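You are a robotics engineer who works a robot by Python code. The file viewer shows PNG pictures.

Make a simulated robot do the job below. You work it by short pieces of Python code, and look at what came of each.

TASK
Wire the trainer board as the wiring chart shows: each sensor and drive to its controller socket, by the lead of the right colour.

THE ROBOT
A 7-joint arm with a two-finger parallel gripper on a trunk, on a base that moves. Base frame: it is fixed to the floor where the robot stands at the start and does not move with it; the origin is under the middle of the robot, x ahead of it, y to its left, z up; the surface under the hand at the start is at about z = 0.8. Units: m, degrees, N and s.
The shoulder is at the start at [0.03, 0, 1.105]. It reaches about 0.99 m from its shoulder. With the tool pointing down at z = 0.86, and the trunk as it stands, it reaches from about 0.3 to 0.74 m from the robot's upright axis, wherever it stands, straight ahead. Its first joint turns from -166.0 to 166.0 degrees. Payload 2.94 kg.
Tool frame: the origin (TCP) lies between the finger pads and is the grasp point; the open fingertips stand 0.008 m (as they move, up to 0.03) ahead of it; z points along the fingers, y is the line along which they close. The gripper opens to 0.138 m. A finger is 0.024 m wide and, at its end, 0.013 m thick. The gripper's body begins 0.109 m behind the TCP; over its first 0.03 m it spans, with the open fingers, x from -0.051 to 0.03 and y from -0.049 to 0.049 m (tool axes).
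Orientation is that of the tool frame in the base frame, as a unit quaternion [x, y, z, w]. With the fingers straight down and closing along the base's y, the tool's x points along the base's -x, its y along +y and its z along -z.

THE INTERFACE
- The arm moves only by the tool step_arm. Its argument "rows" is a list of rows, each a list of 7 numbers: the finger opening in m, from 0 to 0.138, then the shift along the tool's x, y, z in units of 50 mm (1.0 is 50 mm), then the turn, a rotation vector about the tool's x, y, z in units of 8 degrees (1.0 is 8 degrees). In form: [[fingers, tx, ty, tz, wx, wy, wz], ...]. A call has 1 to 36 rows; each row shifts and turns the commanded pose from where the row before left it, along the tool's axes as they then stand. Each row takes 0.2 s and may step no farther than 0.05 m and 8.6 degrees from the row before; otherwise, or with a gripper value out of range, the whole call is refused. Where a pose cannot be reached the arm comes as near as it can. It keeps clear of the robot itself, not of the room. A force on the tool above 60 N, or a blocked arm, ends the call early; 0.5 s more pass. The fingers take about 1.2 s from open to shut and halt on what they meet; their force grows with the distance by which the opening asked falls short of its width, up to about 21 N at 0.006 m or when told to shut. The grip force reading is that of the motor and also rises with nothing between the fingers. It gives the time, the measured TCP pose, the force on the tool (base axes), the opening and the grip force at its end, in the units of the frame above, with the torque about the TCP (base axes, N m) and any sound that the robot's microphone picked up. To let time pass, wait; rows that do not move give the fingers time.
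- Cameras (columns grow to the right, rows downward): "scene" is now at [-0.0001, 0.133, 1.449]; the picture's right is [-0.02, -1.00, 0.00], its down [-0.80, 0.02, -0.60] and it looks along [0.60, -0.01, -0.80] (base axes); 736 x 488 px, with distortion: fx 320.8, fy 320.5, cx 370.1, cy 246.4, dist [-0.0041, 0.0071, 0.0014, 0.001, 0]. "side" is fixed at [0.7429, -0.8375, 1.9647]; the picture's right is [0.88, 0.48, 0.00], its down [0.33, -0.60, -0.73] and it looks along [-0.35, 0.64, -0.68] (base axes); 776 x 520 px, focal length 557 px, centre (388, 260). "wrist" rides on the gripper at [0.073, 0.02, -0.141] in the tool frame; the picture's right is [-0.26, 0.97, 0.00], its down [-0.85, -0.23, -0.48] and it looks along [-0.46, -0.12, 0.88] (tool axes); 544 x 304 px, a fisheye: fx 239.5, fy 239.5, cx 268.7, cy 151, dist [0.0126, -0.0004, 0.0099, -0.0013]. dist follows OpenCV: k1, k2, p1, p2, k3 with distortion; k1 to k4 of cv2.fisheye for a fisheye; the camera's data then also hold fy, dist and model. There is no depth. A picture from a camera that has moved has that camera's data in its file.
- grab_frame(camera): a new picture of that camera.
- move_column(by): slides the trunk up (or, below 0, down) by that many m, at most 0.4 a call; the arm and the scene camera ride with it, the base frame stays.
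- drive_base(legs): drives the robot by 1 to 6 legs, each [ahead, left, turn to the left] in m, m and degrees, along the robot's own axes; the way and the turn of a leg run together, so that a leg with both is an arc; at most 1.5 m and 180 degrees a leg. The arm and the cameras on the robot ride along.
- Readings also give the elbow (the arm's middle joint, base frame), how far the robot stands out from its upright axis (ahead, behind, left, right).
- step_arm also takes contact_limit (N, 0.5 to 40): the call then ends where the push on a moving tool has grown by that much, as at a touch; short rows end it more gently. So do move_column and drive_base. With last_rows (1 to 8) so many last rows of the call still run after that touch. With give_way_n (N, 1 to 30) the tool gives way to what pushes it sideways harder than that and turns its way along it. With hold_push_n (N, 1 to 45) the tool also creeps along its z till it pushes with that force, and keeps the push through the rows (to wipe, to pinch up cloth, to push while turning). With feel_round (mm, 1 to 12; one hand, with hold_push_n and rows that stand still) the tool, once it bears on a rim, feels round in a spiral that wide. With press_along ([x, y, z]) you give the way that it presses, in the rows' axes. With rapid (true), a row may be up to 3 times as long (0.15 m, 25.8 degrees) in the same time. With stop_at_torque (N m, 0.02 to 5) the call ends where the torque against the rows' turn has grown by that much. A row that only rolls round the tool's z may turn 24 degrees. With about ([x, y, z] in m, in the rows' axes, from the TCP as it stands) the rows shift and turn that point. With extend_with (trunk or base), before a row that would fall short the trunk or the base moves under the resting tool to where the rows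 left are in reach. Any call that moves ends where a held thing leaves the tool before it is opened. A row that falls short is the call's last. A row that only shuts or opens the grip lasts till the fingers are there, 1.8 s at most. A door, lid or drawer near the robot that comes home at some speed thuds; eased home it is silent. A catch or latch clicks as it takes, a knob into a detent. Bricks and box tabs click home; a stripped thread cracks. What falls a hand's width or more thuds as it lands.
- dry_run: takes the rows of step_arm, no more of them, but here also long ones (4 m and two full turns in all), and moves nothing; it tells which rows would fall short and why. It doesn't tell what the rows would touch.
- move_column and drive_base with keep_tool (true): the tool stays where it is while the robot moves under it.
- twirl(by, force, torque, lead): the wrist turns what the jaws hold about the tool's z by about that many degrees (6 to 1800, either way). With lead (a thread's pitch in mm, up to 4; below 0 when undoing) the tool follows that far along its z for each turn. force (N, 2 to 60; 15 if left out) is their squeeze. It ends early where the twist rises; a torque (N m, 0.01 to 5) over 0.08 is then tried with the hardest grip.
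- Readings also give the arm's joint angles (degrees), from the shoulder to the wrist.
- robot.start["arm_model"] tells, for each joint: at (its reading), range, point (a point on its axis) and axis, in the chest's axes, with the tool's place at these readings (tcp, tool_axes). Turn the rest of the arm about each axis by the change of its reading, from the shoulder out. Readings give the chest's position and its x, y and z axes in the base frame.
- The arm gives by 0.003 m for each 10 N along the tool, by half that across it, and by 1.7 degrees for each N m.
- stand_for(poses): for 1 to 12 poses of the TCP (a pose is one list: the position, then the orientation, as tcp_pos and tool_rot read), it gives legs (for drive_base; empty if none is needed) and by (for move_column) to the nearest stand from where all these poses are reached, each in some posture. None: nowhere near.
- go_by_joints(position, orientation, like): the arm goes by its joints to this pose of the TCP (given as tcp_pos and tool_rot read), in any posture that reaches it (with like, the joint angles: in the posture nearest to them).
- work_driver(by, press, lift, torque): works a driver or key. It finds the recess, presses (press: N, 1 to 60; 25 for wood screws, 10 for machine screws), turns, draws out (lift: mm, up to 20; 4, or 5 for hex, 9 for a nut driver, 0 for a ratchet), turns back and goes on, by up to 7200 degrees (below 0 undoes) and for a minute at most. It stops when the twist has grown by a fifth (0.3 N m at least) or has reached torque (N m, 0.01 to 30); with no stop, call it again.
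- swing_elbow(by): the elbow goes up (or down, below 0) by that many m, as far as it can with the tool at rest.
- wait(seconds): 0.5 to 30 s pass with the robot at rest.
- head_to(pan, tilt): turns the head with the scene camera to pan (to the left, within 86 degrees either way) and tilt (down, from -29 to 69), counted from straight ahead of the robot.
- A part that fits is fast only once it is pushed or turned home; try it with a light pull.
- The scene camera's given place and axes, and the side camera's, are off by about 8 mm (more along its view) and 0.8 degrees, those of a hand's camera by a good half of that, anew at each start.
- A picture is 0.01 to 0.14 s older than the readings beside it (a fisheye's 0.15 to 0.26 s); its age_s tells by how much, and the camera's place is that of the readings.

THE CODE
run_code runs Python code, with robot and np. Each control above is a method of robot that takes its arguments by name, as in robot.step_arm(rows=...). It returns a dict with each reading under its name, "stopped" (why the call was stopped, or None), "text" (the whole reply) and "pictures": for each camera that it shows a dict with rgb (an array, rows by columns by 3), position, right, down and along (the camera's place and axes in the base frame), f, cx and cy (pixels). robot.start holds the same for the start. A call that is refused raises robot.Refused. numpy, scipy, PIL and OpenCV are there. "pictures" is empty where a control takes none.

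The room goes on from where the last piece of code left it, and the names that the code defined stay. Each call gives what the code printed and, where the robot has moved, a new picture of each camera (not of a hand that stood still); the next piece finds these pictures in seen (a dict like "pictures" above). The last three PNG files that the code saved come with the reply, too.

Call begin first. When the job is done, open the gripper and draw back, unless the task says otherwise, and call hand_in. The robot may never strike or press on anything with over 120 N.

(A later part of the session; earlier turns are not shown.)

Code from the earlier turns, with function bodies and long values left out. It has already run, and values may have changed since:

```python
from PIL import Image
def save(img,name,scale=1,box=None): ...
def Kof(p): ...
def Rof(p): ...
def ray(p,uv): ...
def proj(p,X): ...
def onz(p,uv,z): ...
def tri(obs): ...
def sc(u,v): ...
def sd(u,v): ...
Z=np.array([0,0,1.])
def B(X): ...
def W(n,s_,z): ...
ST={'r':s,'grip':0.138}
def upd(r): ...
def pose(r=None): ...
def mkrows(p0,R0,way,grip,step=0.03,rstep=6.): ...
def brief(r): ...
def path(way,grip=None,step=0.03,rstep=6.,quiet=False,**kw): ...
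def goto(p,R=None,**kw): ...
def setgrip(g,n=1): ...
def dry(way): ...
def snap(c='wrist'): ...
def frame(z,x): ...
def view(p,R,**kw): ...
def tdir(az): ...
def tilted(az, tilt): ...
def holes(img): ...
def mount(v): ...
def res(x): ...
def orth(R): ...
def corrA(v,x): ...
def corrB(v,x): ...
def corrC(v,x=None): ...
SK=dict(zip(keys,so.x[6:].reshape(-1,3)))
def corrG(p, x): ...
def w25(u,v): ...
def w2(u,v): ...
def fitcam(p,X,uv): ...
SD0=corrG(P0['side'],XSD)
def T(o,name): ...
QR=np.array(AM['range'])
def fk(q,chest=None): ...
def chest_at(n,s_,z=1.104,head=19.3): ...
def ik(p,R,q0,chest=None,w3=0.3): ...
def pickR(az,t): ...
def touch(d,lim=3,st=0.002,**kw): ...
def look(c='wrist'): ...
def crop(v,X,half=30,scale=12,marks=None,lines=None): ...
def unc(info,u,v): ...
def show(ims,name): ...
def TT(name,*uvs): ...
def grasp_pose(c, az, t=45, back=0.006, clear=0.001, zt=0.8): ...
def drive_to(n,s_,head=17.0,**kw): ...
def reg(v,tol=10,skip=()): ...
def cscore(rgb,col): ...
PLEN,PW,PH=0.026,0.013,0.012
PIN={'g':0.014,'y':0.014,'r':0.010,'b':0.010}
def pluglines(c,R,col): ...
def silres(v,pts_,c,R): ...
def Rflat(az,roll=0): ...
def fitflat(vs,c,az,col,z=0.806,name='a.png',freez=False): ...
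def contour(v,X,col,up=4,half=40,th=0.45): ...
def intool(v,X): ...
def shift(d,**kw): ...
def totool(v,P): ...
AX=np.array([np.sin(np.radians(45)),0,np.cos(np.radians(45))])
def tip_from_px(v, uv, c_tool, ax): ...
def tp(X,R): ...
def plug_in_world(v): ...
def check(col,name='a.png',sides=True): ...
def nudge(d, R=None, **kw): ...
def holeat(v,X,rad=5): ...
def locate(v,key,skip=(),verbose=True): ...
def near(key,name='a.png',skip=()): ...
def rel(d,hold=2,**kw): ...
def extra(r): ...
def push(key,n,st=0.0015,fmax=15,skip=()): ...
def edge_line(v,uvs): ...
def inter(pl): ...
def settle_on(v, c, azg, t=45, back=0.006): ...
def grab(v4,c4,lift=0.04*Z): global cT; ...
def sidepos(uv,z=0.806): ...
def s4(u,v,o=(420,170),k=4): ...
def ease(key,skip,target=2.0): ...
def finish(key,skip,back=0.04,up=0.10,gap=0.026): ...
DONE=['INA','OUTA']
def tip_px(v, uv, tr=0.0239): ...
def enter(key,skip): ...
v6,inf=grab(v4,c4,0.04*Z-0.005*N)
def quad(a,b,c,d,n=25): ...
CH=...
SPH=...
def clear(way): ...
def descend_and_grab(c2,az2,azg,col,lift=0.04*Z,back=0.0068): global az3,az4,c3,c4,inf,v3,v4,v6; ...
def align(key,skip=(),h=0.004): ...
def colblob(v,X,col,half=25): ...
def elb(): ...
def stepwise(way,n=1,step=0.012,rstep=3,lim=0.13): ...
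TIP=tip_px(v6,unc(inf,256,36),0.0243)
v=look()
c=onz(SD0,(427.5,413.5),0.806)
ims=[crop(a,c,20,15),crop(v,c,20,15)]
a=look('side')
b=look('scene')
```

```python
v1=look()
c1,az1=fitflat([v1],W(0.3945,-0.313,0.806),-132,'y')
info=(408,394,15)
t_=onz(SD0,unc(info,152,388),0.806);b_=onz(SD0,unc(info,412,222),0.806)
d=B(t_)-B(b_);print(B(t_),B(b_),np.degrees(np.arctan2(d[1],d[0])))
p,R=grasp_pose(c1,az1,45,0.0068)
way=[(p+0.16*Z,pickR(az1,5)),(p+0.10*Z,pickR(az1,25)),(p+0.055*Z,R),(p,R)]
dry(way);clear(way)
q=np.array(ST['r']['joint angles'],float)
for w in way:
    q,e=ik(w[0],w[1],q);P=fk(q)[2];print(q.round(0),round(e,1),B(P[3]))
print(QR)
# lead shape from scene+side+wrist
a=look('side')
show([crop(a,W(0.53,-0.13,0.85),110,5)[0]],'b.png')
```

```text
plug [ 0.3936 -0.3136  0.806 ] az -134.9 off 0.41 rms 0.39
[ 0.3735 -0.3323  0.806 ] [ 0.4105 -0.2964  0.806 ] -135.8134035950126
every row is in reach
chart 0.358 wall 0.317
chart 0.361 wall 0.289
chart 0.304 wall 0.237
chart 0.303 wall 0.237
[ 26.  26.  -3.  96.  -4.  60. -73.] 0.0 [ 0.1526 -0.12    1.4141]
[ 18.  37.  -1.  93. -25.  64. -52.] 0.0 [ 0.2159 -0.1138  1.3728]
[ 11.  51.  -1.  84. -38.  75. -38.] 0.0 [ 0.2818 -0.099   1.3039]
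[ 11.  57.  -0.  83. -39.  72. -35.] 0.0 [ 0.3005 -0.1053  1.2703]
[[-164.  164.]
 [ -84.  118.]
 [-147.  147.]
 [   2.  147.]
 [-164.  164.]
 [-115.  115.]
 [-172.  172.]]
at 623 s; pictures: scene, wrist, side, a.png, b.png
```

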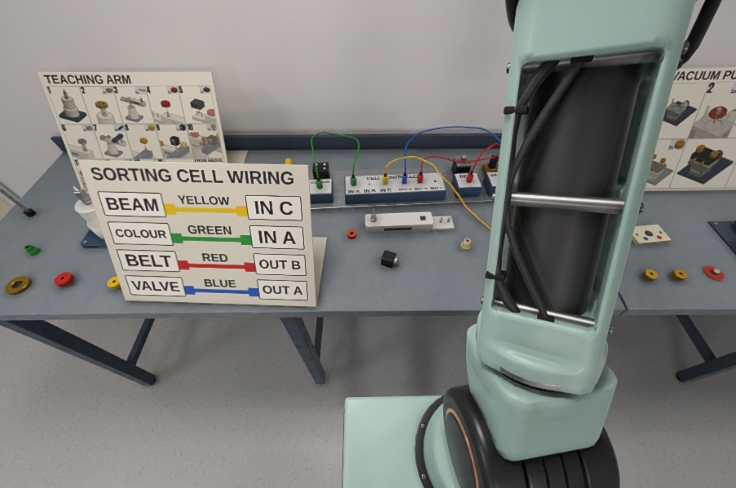

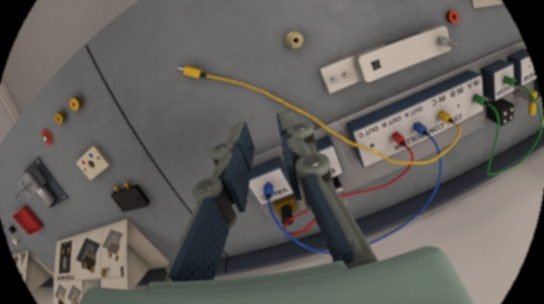

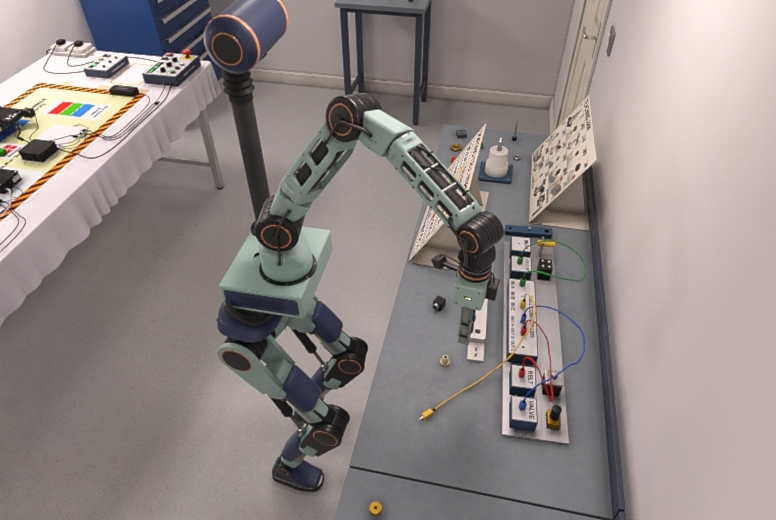

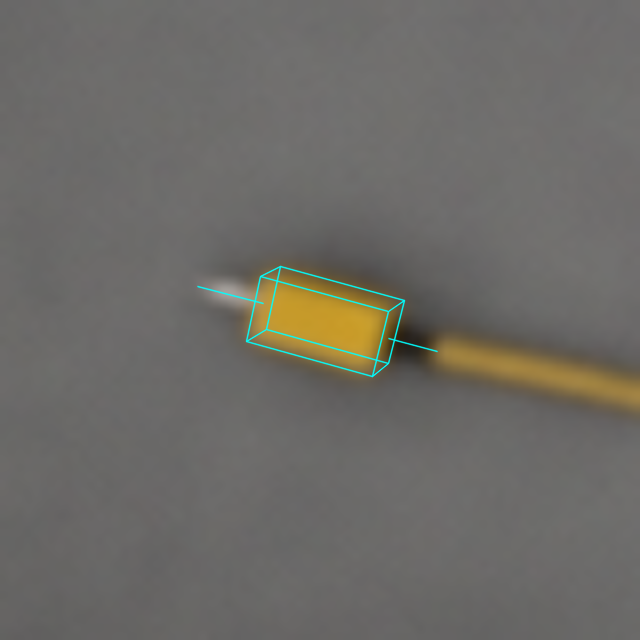

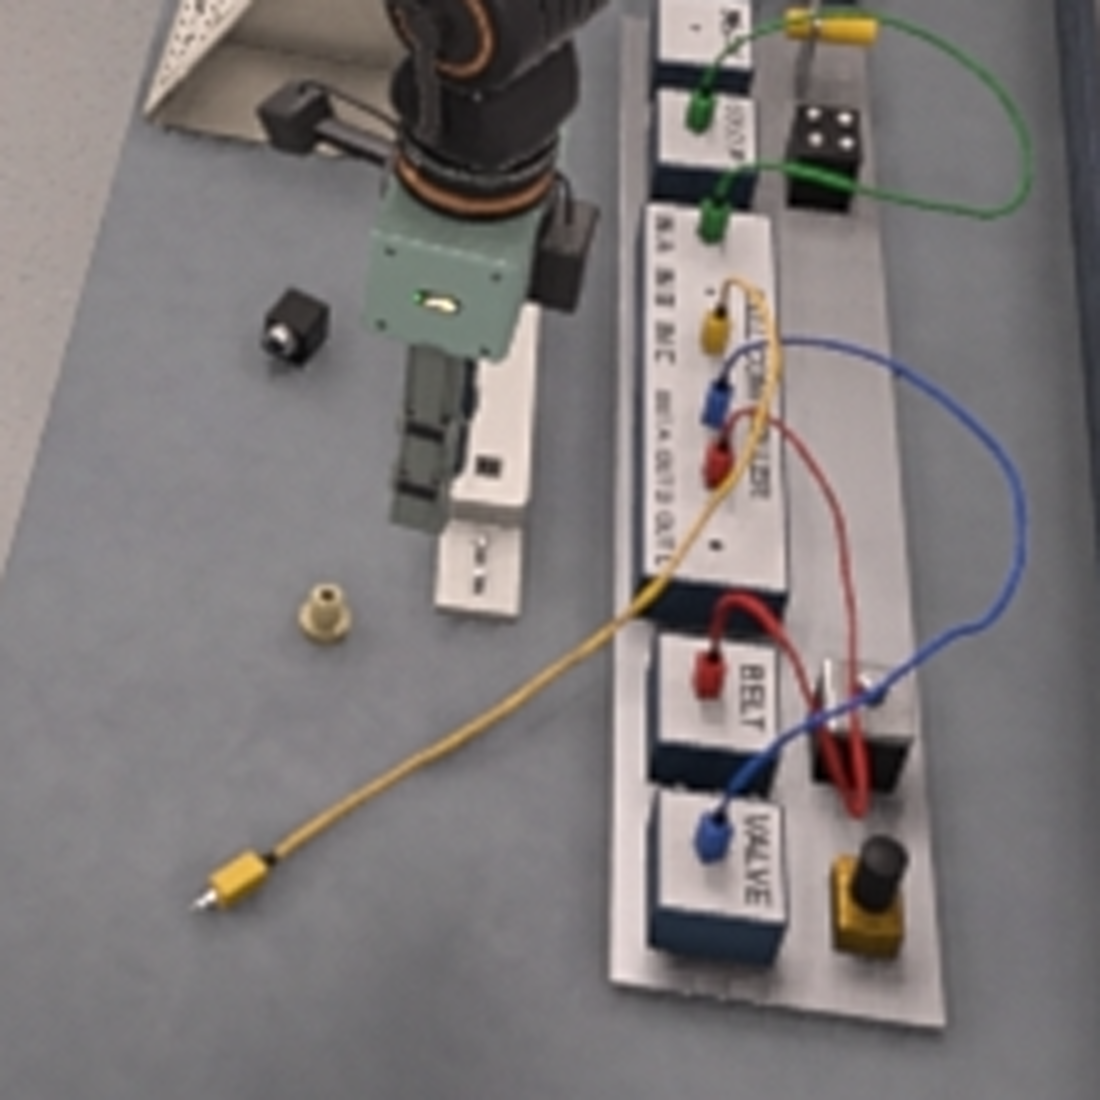

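```python
ok=stepwise(way[:3],step=0.015,rstep=4)
setgrip(0.025)
v2=look(); c2,az2=fitflat([v2],c1,az1,'y')
```

```text
t 626.3 tcp [ 0.4828 -0.1501  0.9892] B [ 0.4061 -0.3012  0.9892] z [-0.038 -0.074 -0.997] F [0.3, 0.5, 1.2] gap 0.0233 gf 0.0 J [8.1, 28.5, -27.0, 95.2, 9.0, 60.5, -84.2] stop None
   >> joints allow a turn about the tool's z of: [300.0, -100.0]
elbow [ 0.1798 -0.0796  1.4075] link axis to chart 0.466
t 627.9 tcp [ 0.4822 -0.1501  0.9297] B [ 0.4055 -0.301   0.9297] z [-0.184 -0.383 -0.905] F [0.2, 0.2, -0.9] gap 0.0233 gf 0.1 J [-3.7, 41.0, -31.9, 92.4, -3.8, 60.1, -67.9] stop None
   >> joints allow a turn about the tool's z of: [290.0, -120.0]
elbow [ 0.2481 -0.0397  1.3584] link axis to chart 0.387
t 629.3 tcp [ 0.4849 -0.1488  0.8849] B [ 0.4085 -0.3007  0.8849] z [-0.307 -0.638 -0.706] F [-0.3, -0.4, -0.5] gap 0.0233 gf 0.1 J [-10.8, 57.5, -35.0, 83.6, -11.1, 67.8, -57.0] stop None
   >> joints allow a turn about the tool's z of: [280.0, -140.0]
elbow [ 0.3047 -0.0015  1.2752] link axis to chart 0.291
t 630.2 tcp [ 0.4846 -0.1488  0.8851] B [ 0.4082 -0.3006  0.8851] z [-0.294 -0.639 -0.71 ] F [0.3, 0.8, -1.1] gap 0.0249 gf 0.0 J [-11.9, 57.3, -36.3, 84.6, -10.3, 66.8, -57.8] stop None
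   >> mean force: [0.16, 0.02, 0.0] | joints allow a turn about the tool's z of: [280.0, -140.0]
plug [ 0.3936 -0.3138  0.806 ] az -137.7 off -0.11 rms 0.33
at 631 s; pictures: scene, wrist, side, a.png
```

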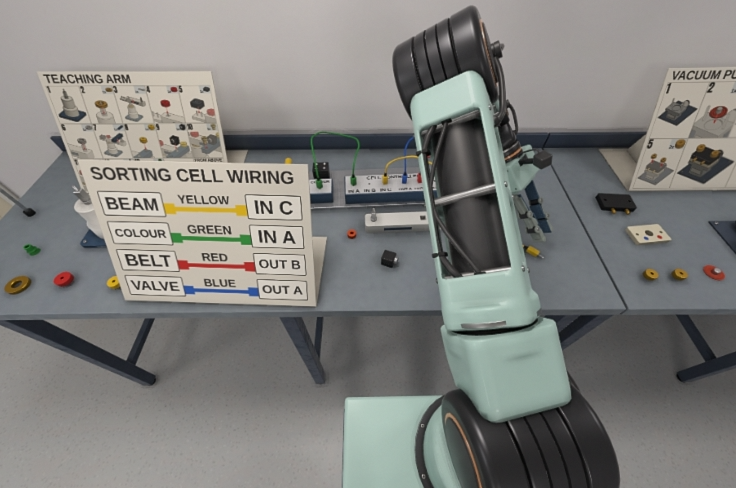

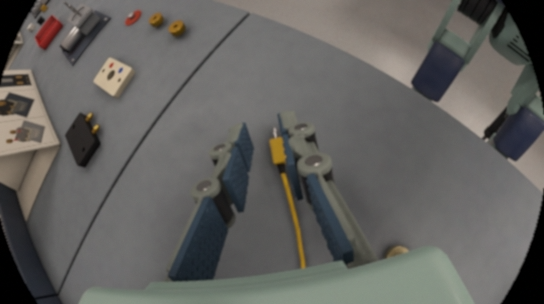

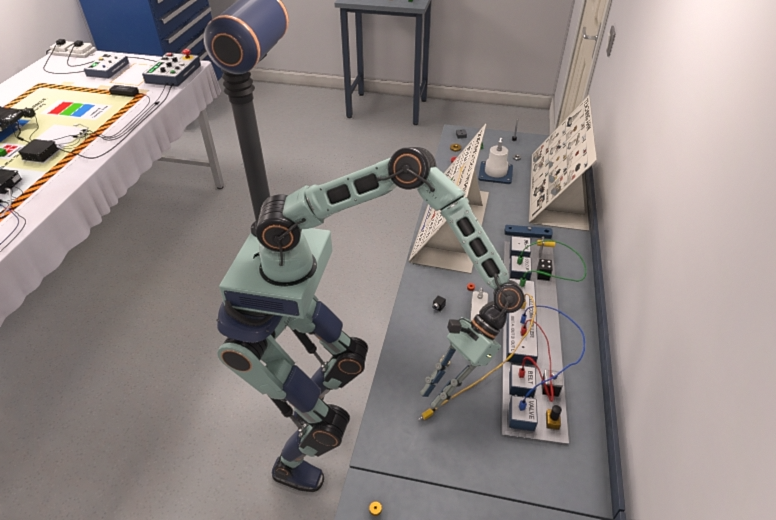

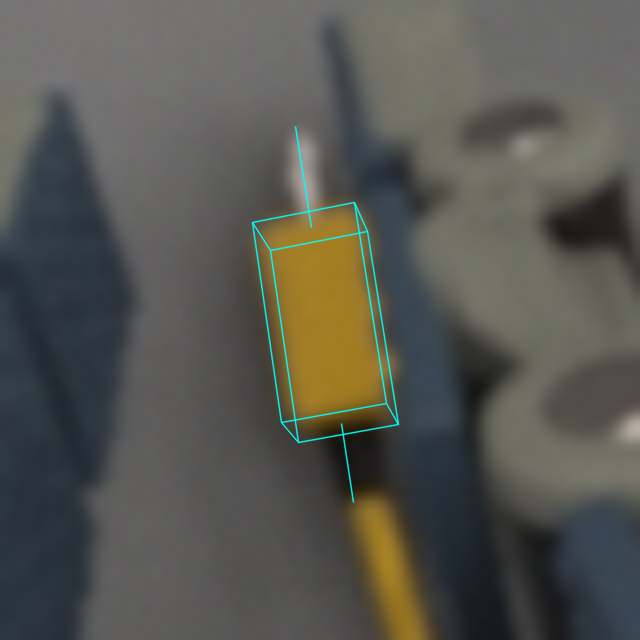

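```python
ok=descend_and_grab(c2,az2,-136.5,'y',0.04*Z);print(ok)
```

```text
t 632.7 tcp [ 0.4815 -0.1474  0.8429] B [ 0.4057 -0.2983  0.8429] z [-0.326 -0.628 -0.707] F [0.4, -0.4, 0.0] gap 0.0249 gf 0.0 J [-10.0, 62.3, -34.6, 82.0, -8.3, 66.2, -54.9] stop None
   >> joints allow a turn about the tool's z of: [270.0, -140.0]
plug [ 0.3933 -0.3127  0.806 ] az -134.6 off 0.30 rms 0.51
in tool [-0.0132 -0.0014  0.0392]
t 634.2 tcp [ 0.4855 -0.1498  0.8353] B [ 0.4087 -0.3018  0.8353] z [-0.321 -0.632 -0.706] F [0.8, -0.6, -0.7] gap 0.0249 gf 0.2 J [-9.7, 63.4, -34.3, 81.3, -8.4, 65.6, -54.8] stop None
   >> joints allow a turn about the tool's z of: [270.0, -140.0]
t 636.8 tcp [ 0.4843 -0.1481  0.8291] B [ 0.4081 -0.2998  0.8291] z [-0.321 -0.632 -0.706] F [-0.1, 0.4, -0.1] gap 0.0249 gf 0.0 J [-9.7, 63.9, -34.0, 81.4, -8.3, 65.1, -54.4] stop stopped in row 10: the force on the tool changed by as much as was asked; the commanded pose now lies on the row's line, as far along as the tool got
   >> joints allow a turn about the tool's z of: [270.0, -140.0] | stopped in row 10: the force on the tool changed by as much as was asked; the commanded pose now lies on the row's line, as far along as the tool got
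t 637.5 tcp [ 0.4846 -0.1476  0.8301] B [ 0.4086 -0.2995  0.8301] z [-0.323 -0.63  -0.706] F [-0.3, -0.1, 0.8] gap 0.0249 gf 0.0 J [-9.7, 63.7, -34.1, 81.5, -8.3, 65.2, -54.5] stop None
   >> mean force: [0.17, -0.09, 0.15] | joints allow a turn about the tool's z of: [270.0, -140.0]
plug [ 0.3941 -0.3133  0.806 ] az -136.4 off 0.36 rms 0.72
in tool [-0.0031 -0.0001  0.0308] [ 0.3204 -0.004   1.2388]
t 638.6 tcp [ 0.4848 -0.1481  0.8301] B [ 0.4086 -0.3     0.8301] z [-0.323 -0.63  -0.706] F [0.4, 0.0, 0.4] gap 0.0153 gf 0.0 J [-9.6, 63.7, -34.1, 81.5, -8.4, 65.2, -54.5] stop None
   >> mean force: [0.08, 0.18, -0.25] | joints allow a turn about the tool's z of: [270.0, -140.0]
t 639.4 tcp [ 0.4848 -0.148   0.8301] B [ 0.4086 -0.2999  0.8301] z [-0.323 -0.63  -0.706] F [0.4, 0.3, 0.6] gap 0.0135 gf 20.7 J [-9.6, 63.7, -34.1, 81.5, -8.4, 65.2, -54.5] stop None
   >> mean force: [0.11, -0.04, -0.06] | joints allow a turn about the tool's z of: [270.0, -140.0]
t 641.3 tcp [ 0.485  -0.1486  0.8696] B [ 0.4086 -0.3005  0.8696] z [-0.324 -0.63  -0.706] F [0.1, 1.0, 0.3] gap 0.0135 gf 20.7 J [-10.1, 59.6, -34.9, 82.2, -9.7, 68.2, -56.2] stop None
   >> joints allow a turn about the tool's z of: [270.0, -140.0]
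[-0.0034  0.      0.0311] (235, 102, 10)
True
at 642 s; pictures: scene, wrist, side, c.png, b.png, a.png
```

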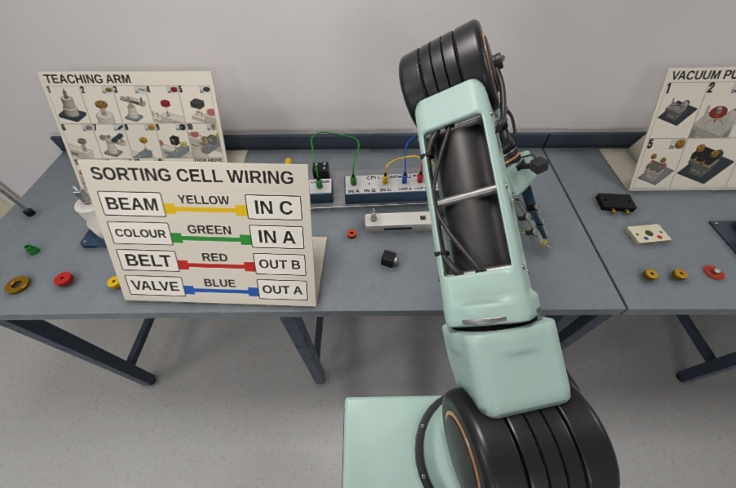

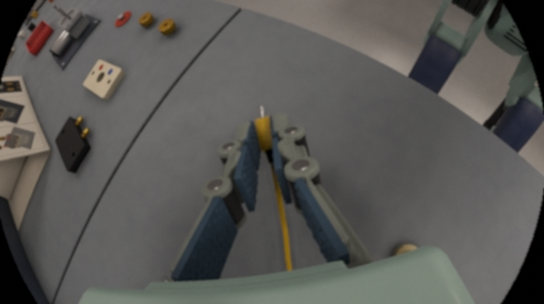

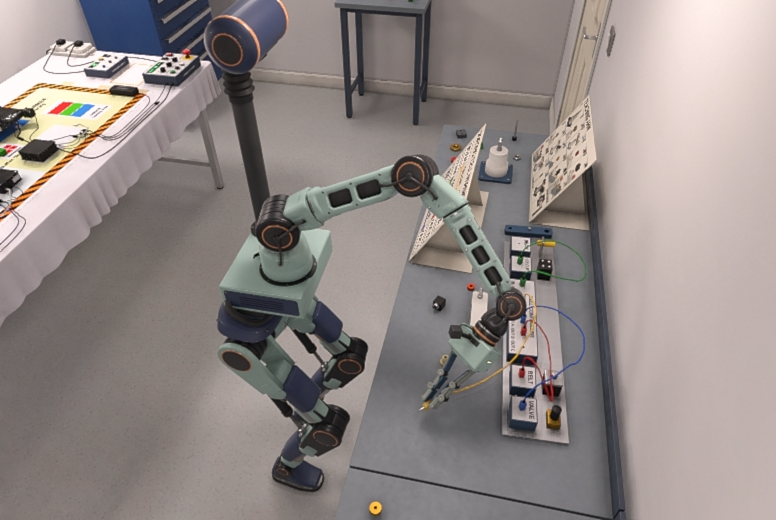

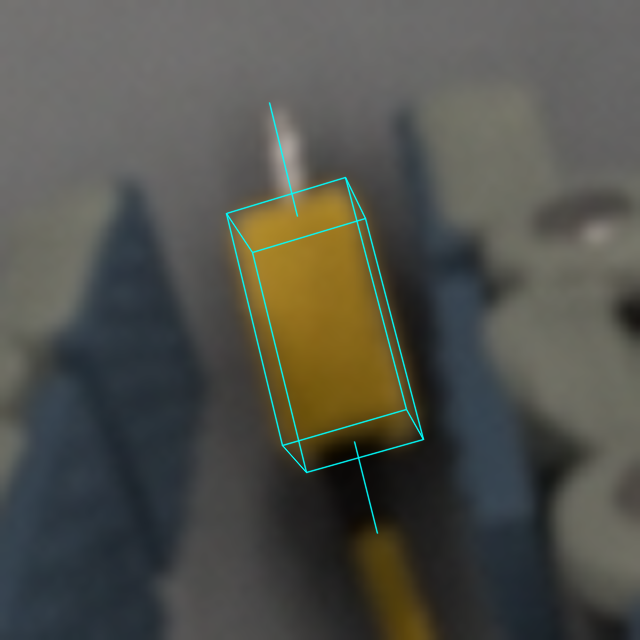

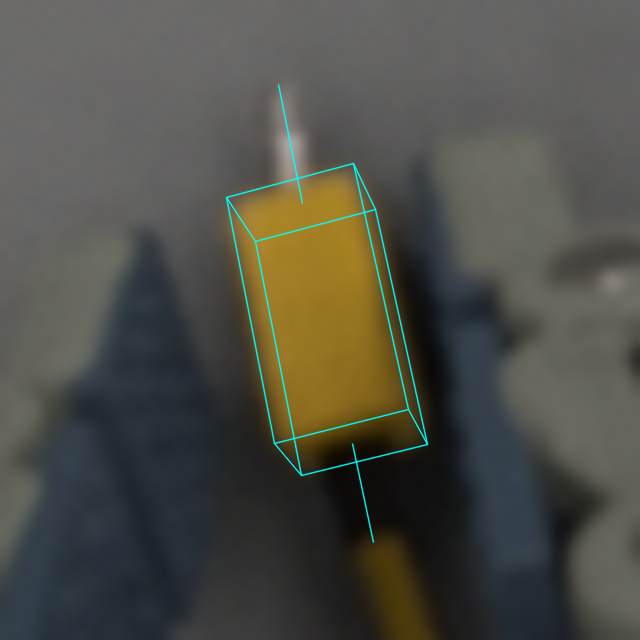

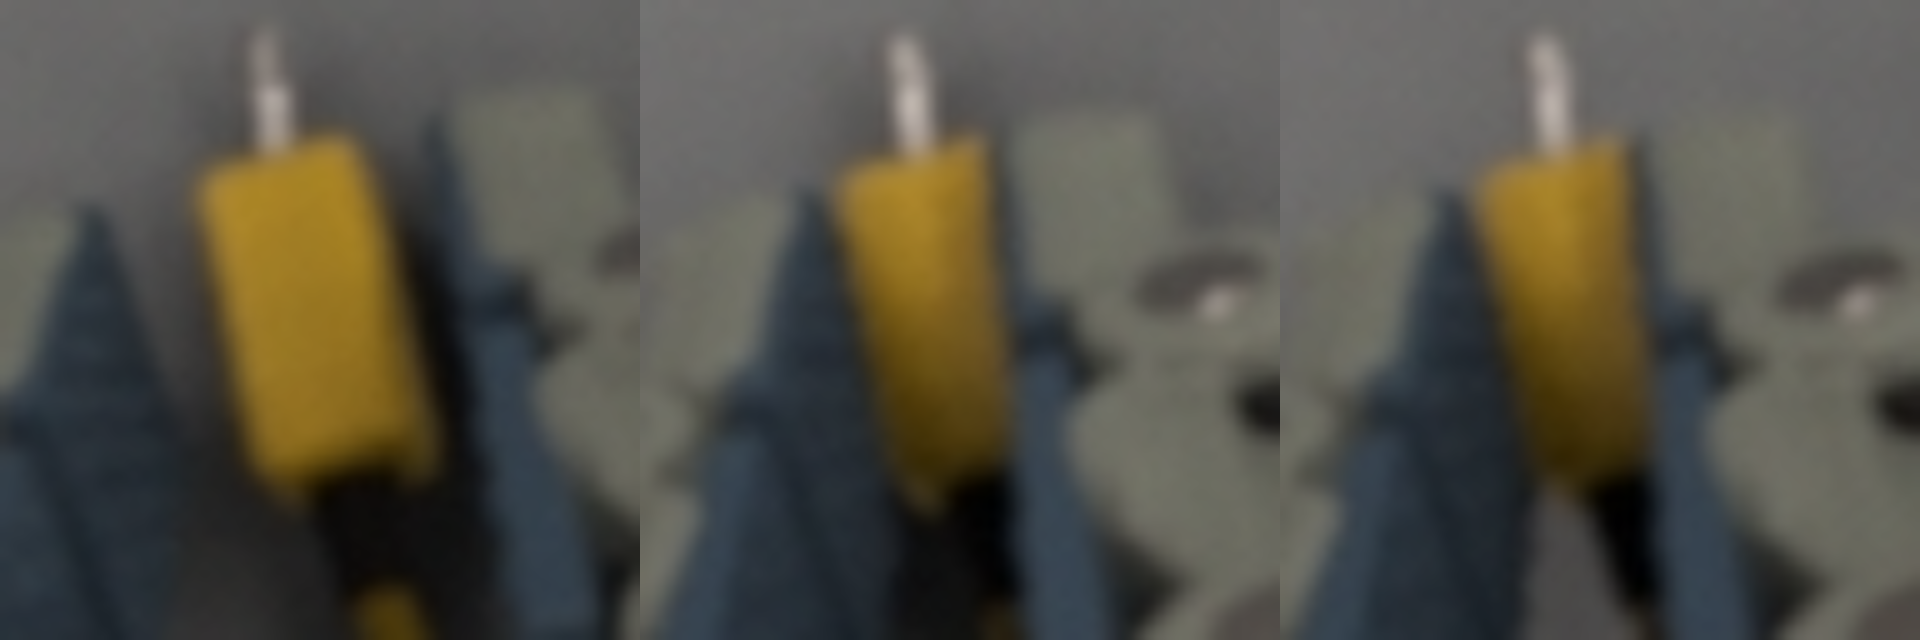

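```python
TIP=tip_px(v6,unc(inf,263,36),0.0241);print(TIP)
way=[(W(0.42,-0.29,0.93),tilted(43.5,-35)),(W(0.45,-0.25,1.02),tilted(40,-15)),(W(0.49,-0.16,1.10),tilted(30,0))]
dry(way);clear(way)
ok=stepwise(way,step=0.015,rstep=3)
```

```text
[0.0151 0.0002 0.0492]
every row is in reach
chart 0.309 wall 0.230
chart 0.329 wall 0.245
chart 0.329 wall 0.273
t 643.2 tcp [ 0.4916 -0.1349  0.9289] B [ 0.4194 -0.2898  0.9289] z [-0.262 -0.512 -0.818] F [0.4, 0.3, -0.2] gap 0.0135 gf 20.9 J [-8.2, 47.9, -33.6, 85.3, -7.6, 68.2, -61.0] stop None
   >> joints allow a turn about the tool's z of: [280.0, -130.0]
elbow [ 0.274  -0.0203  1.3232] link axis to chart 0.342
t 645.1 tcp [ 0.509  -0.0877  1.0206] B [ 0.4514 -0.251   1.0206] z [-0.135 -0.216 -0.967] F [0.8, -0.5, -0.5] gap 0.0135 gf 21.2 J [-4.0, 33.8, -31.0, 83.5, 3.6, 73.1, -66.9] stop None
   >> joints allow a turn about the tool's z of: [280.0, -120.0]
elbow [ 0.2129 -0.0395  1.3891] link axis to chart 0.425
t 647.5 tcp [0.5147 0.0105 1.1031] B [ 0.4892 -0.1602  1.1031] z [ 0.002  0.001 -1.   ] F [-0.3, -1.1, 0.2] gap 0.0135 gf 21.8 J [-8.1, 24.6, -28.9, 81.2, 12.0, 77.1, -53.1] stop None
   >> joints allow a turn about the tool's z of: [260.0, -130.0]
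elbow [ 0.165  -0.0269  1.4205] link axis to chart 0.453
at 648 s; pictures: scene, wrist, side
```

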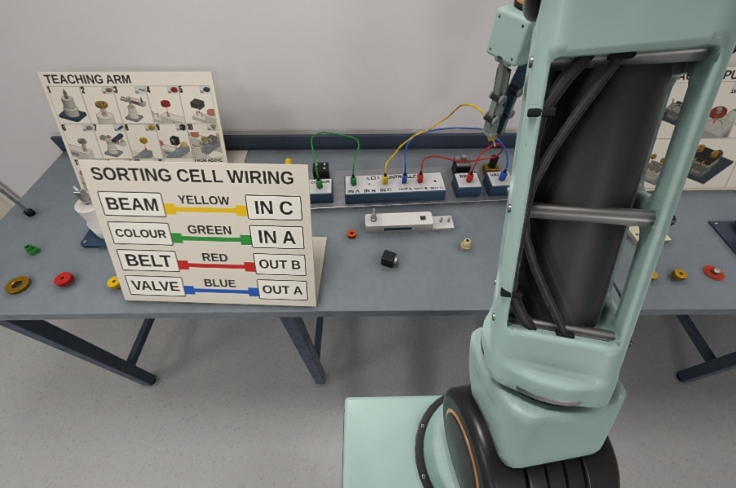

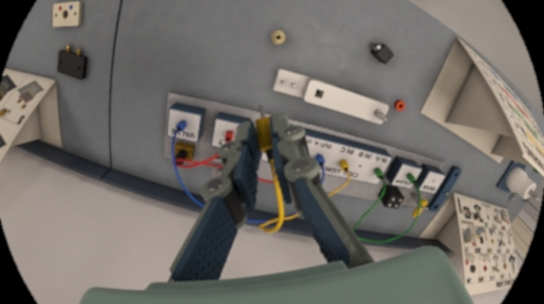

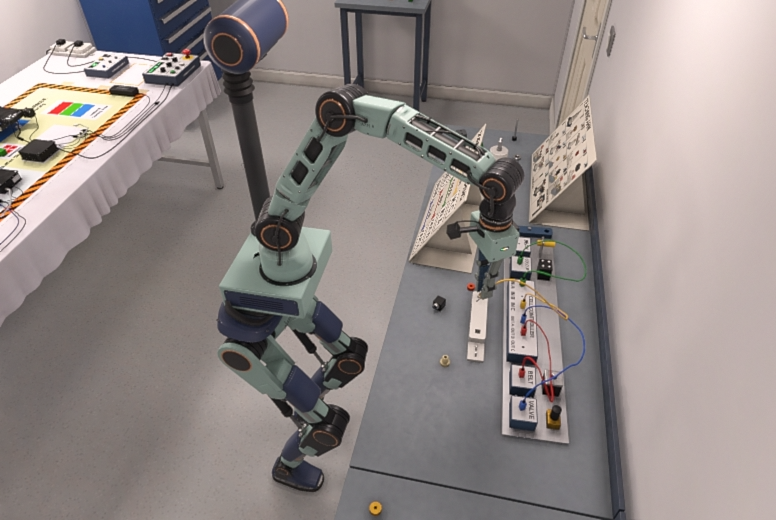

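```python
Rb=tilted(68,45)
way=[(W(0.52,-0.03,1.12),tilted(35,8)),(W(0.55,0.10,1.10),tilted(50,20)),tp(SK['BEAM']+W(-0.015,-0.06,0)+0.14*Z,tilted(65,38)),tp(SK['BEAM']+0.07*Z,Rb),tp(SK['BEAM']+0.02*Z,Rb),tp(SK['BEAM']-0.015*Z,Rb)]
dry(way);clear(way)
q=np.array(ST['r']['joint angles'],float)
for w in way:
    q,e=ik(w[0],w[1],q);P=fk(q)[2]
    seg=np.vstack([np.linspace(P[1],P[3],12),np.linspace(P[3],P[5],12)])
    print(q.round(0),round(e,1),B(P[3]),B(P[5]),min(np.linalg.norm(CH-x,axis=1).min() for x in seg).round(3))
```

```text
every row is in reach
chart 0.221 wall 0.289
chart 0.130 wall 0.274
chart 0.083 wall 0.252
chart 0.070 wall 0.242
chart 0.070 wall 0.242
chart 0.067 wall 0.242
[ -1.  20.  -2.  83.   6.  71. -39.] 0.0 [ 0.1406 -0.0339  1.4333] [ 0.489  -0.0517  1.3893] 0.412
[ -8.  21.   0.  86.  16.  59. -50.] 0.0 [ 0.1487 -0.0118  1.4288] [0.4902 0.0287 1.3556] 0.342
[-11.  31.   1.  90.  44.  45. -83.] 0.0 [0.1984 0.0051 1.3971] [0.5113 0.0643 1.2481] 0.24
[ -14.   41.    1.   89.   64.   40. -103.] 0.0 [0.2432 0.0256 1.3547] [0.5238 0.0921 1.1535] 0.164
[ -15.   46.    0.   90.   71.   38. -112.] 0.0 [0.2628 0.0317 1.3312] [0.5238 0.0921 1.1035] 0.14
[ -15.   50.    0.   90.   75.   37. -117.] 0.0 [0.2766 0.0353 1.312 ] [0.5238 0.0921 1.0685] 0.128
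at 648 s; pictures: scene, wrist, side
```

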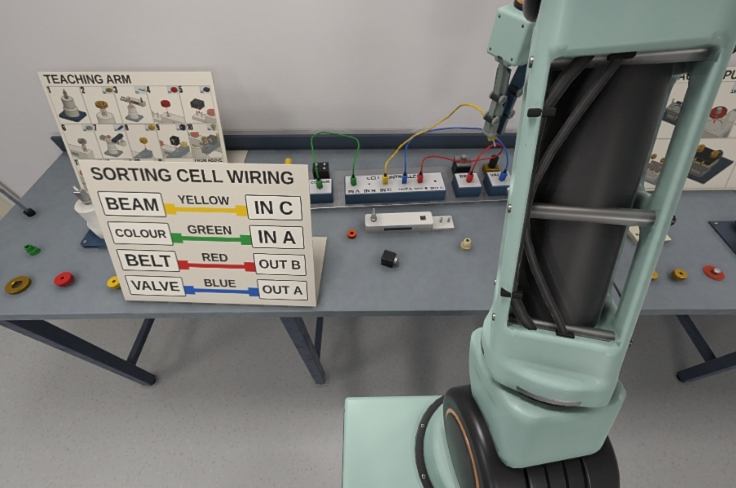

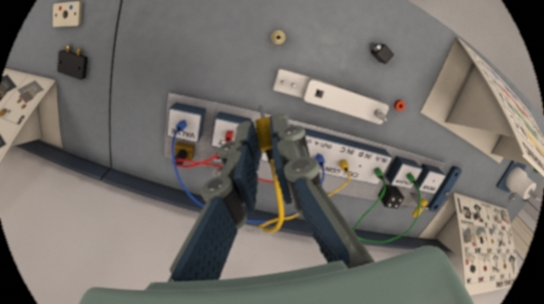

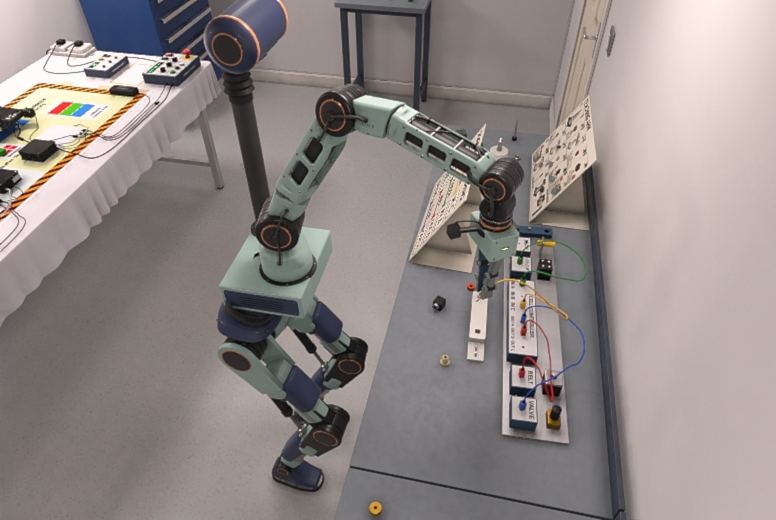

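```python
ok=stepwise(way[:2],step=0.012,rstep=2.5,lim=0.2)
```

```text
t 650.4 tcp [0.4978 0.1432 1.1186] B [ 0.5172 -0.0294  1.1186] z [ 0.084  0.115 -0.99 ] F [0.3, 0.2, -0.1] gap 0.0135 gf 21.1 J [-16.8, 20.6, -23.0, 83.6, 13.9, 71.6, -45.3] stop None
   >> joints allow a turn about the tool's z of: [250.0, -130.0]
elbow [ 0.1429 -0.0015  1.4297] link axis to chart 0.409
t 653.2 tcp [0.4879 0.2758 1.0997] B [0.5516 0.099  1.0997] z [ 0.12   0.315 -0.941] F [-0.8, 0.0, 0.0] gap 0.0135 gf 21.0 J [-20.8, 22.2, -16.0, 85.5, 22.9, 60.7, -54.7] stop None
   >> joints allow a turn about the tool's z of: [250.0, -130.0]
elbow [0.1467 0.0156 1.4244] link axis to chart 0.341
at 653 s; pictures: scene, wrist, side
```

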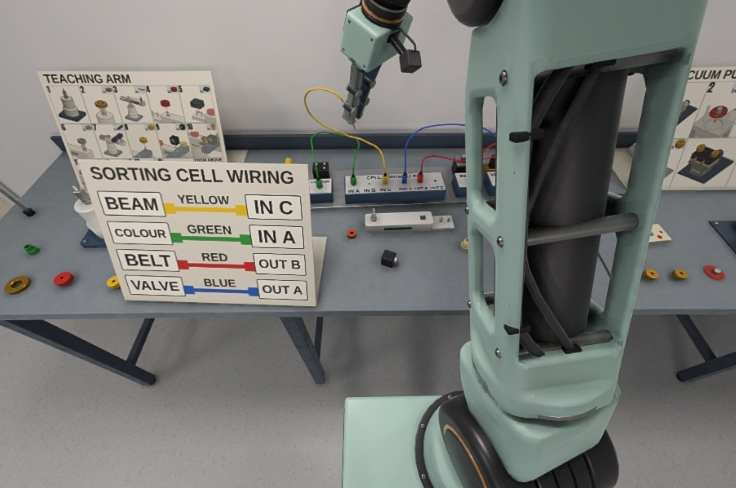

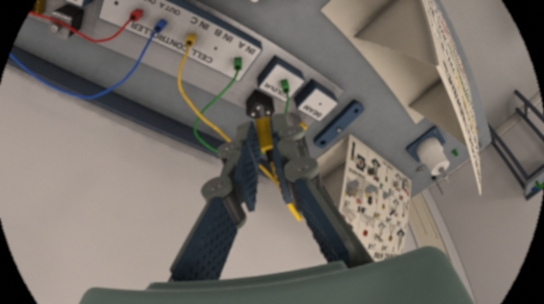

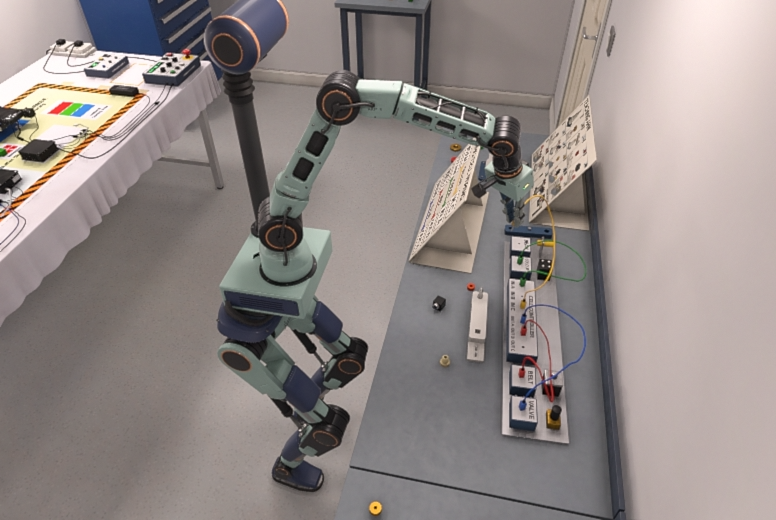

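```python
way=[(W(0.55,0.13,1.11),tilted(30,30)),(W(0.565,0.19,1.11),tilted(32,45))]
dry(way);clear(way)
ok=stepwise(way,step=0.01,rstep=2.5,lim=0.2)
a=look('side');b=look('scene')
show([crop(a,W(0.62,0.15,1.0),90,5)[0],crop(b,W(0.62,0.15,1.0),90,5)[0]],'b.png')
```

```text
every row is in reach
chart 0.115 wall 0.272
chart 0.098 wall 0.282
t 655.7 tcp [0.4749 0.3048 1.1098] B [0.549  0.1307 1.1098] z [ 0.326  0.379 -0.866] F [-0.7, 0.4, -0.8] gap 0.0135 gf 20.7 J [-29.2, 14.0, -18.2, 98.7, 21.6, 41.1, -32.4] stop None
   >> joints allow a turn about the tool's z of: [230.0, -150.0]
elbow [0.0979 0.0154 1.4443] link axis to chart 0.312
t 657.6 tcp [0.4701 0.3672 1.1104] B [0.565  0.1912 1.1104] z [ 0.439  0.556 -0.706] F [0.2, 0.8, 0.6] gap 0.0135 gf 20.4 J [-24.6, 12.6, -7.7, 107.5, 41.2, 20.7, -49.9] stop None
   >> joints allow a turn about the tool's z of: [240.0, -210.0]
elbow [0.0916 0.0083 1.4503] link axis to chart 0.264
at 659 s; pictures: scene, wrist, side, b.png
```

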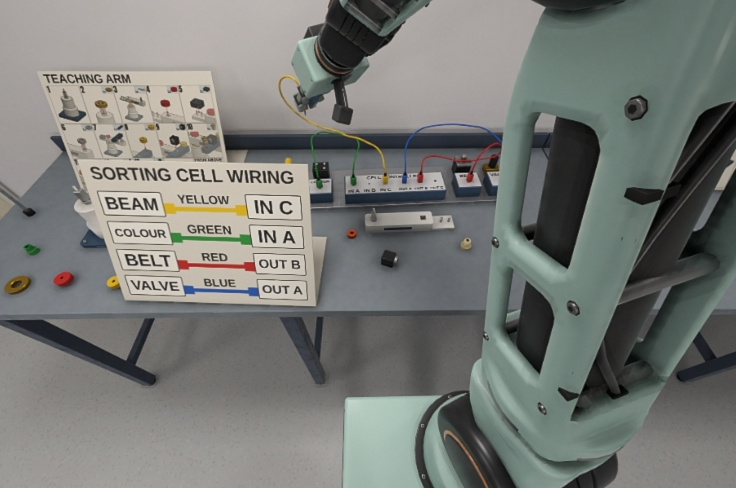

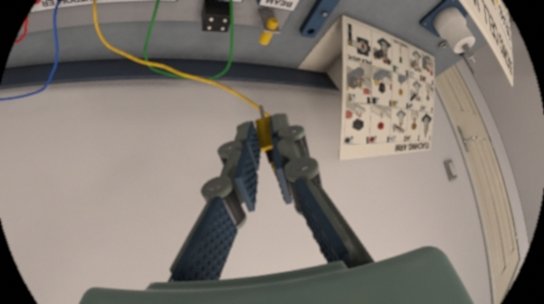

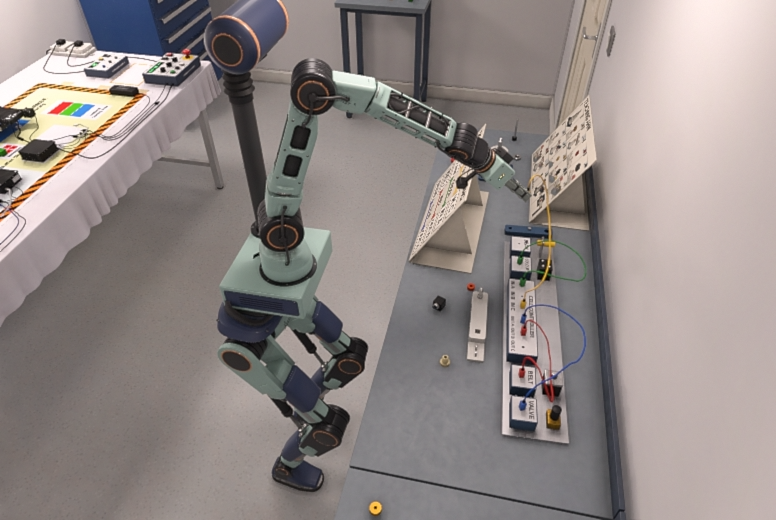

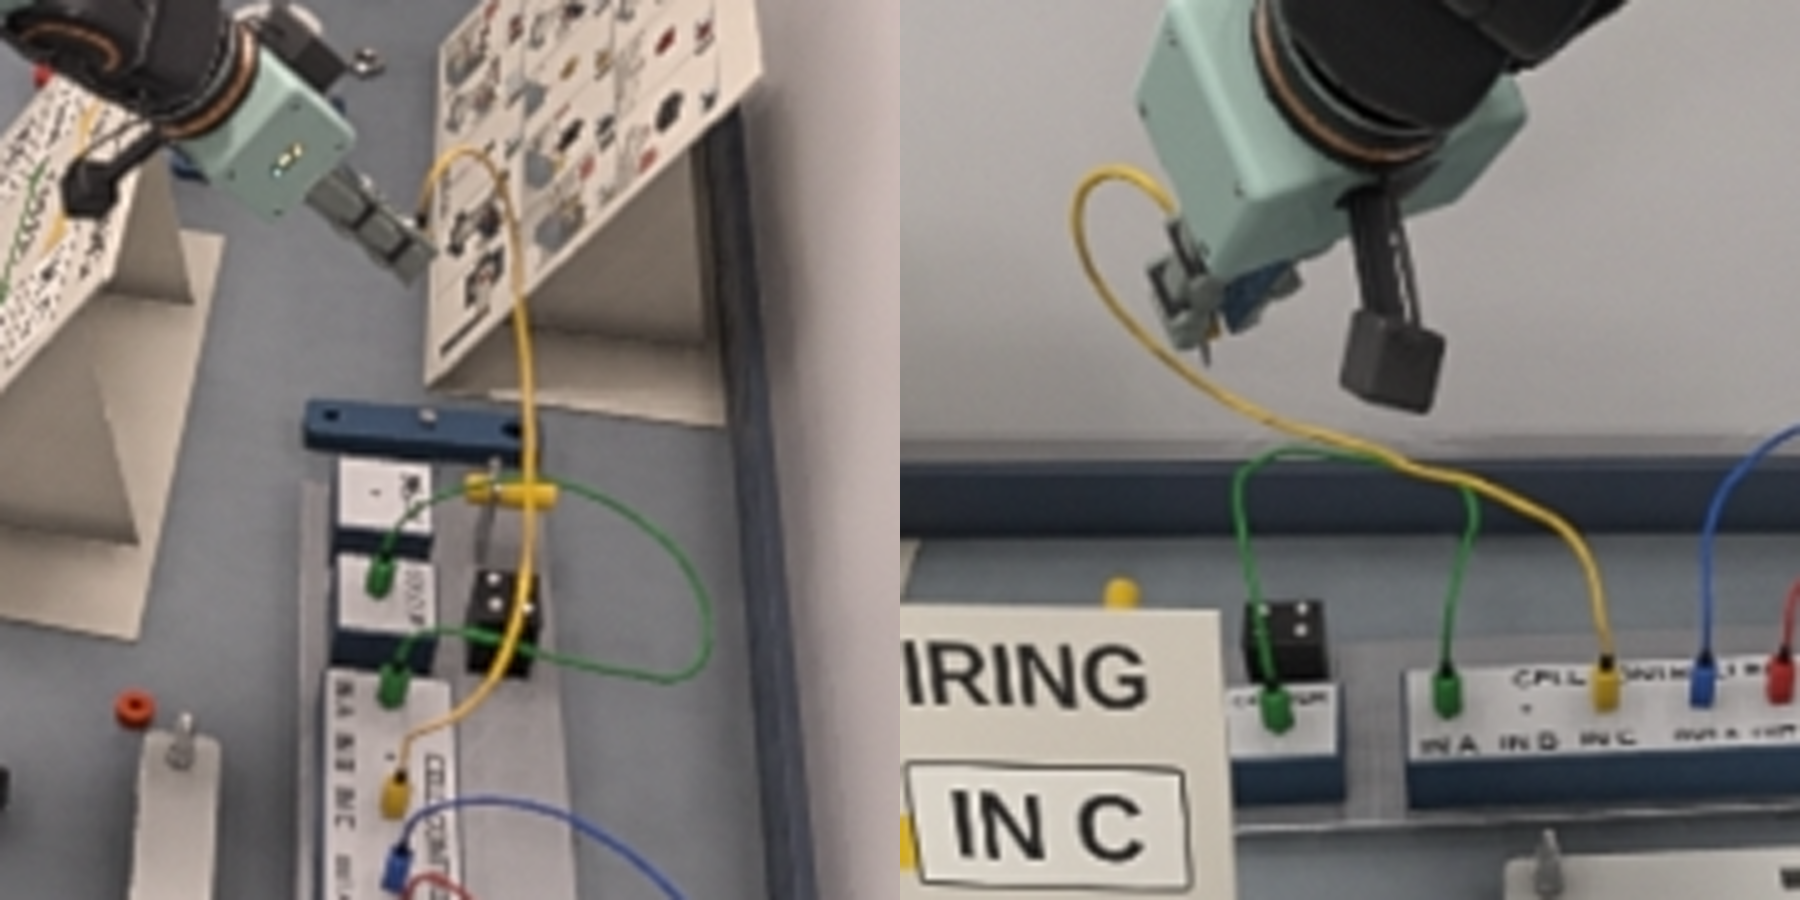

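```python
Rb=tilted(66,45)
way=[tp(SK['BEAM']+W(-0.012,-0.03,0)+0.17*Z,tilted(48,45)),tp(SK['BEAM']+W(-0.005,-0.005,0)+0.12*Z,tilted(60,45)),tp(SK['BEAM']+0.07*Z,Rb)]
dry(way);clear(way)
ok=stepwise(way,step=0.008,rstep=2,lim=0.14)
a=look('side');b=look('scene')
show([crop(a,W(0.62,0.15,0.95),90,5)[0],crop(b,W(0.62,0.15,0.95),90,5)[0]],'b.png')
```

```text
every row is in reach
chart 0.051 wall 0.271
chart 0.045 wall 0.259
chart 0.052 wall 0.245
t 661.3 tcp [0.464  0.4201 1.0599] B [0.5768 0.2431 1.0599] z [ 0.275  0.649 -0.709] F [-0.1, -0.3, -1.6] gap 0.0135 gf 20.8 J [-16.3, 22.9, 2.0, 101.6, 55.6, 25.9, -77.4] stop None
   >> joints allow a turn about the tool's z of: [260.0, -190.0]
elbow [0.1518 0.0138 1.4221] link axis to chart 0.213
t 663.2 tcp [0.4662 0.4466 1.0109] B [0.5876 0.2674 1.0109] z [ 0.137  0.697 -0.704] F [-1.0, -1.0, 0.0] gap 0.0135 gf 20.3 J [-10.9, 32.8, 7.7, 95.0, 58.0, 31.6, -91.2] stop None
   >> joints allow a turn about the tool's z of: [270.0, -170.0]
elbow [0.208  0.0094 1.3893] link axis to chart 0.179
t 665.1 tcp [0.4734 0.452  0.9614] B [0.5962 0.2701 0.9614] z [ 0.055  0.704 -0.708] F [-0.4, 0.0, 0.0] gap 0.0135 gf 20.9 J [-9.3, 40.6, 8.6, 90.5, 58.9, 34.8, -99.5] stop None
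   >> joints allow a turn about the tool's z of: [280.0, -160.0]
elbow [0.2416 0.0053 1.3569] link axis to chart 0.159
at 666 s; pictures: scene, wrist, side, b.png
```

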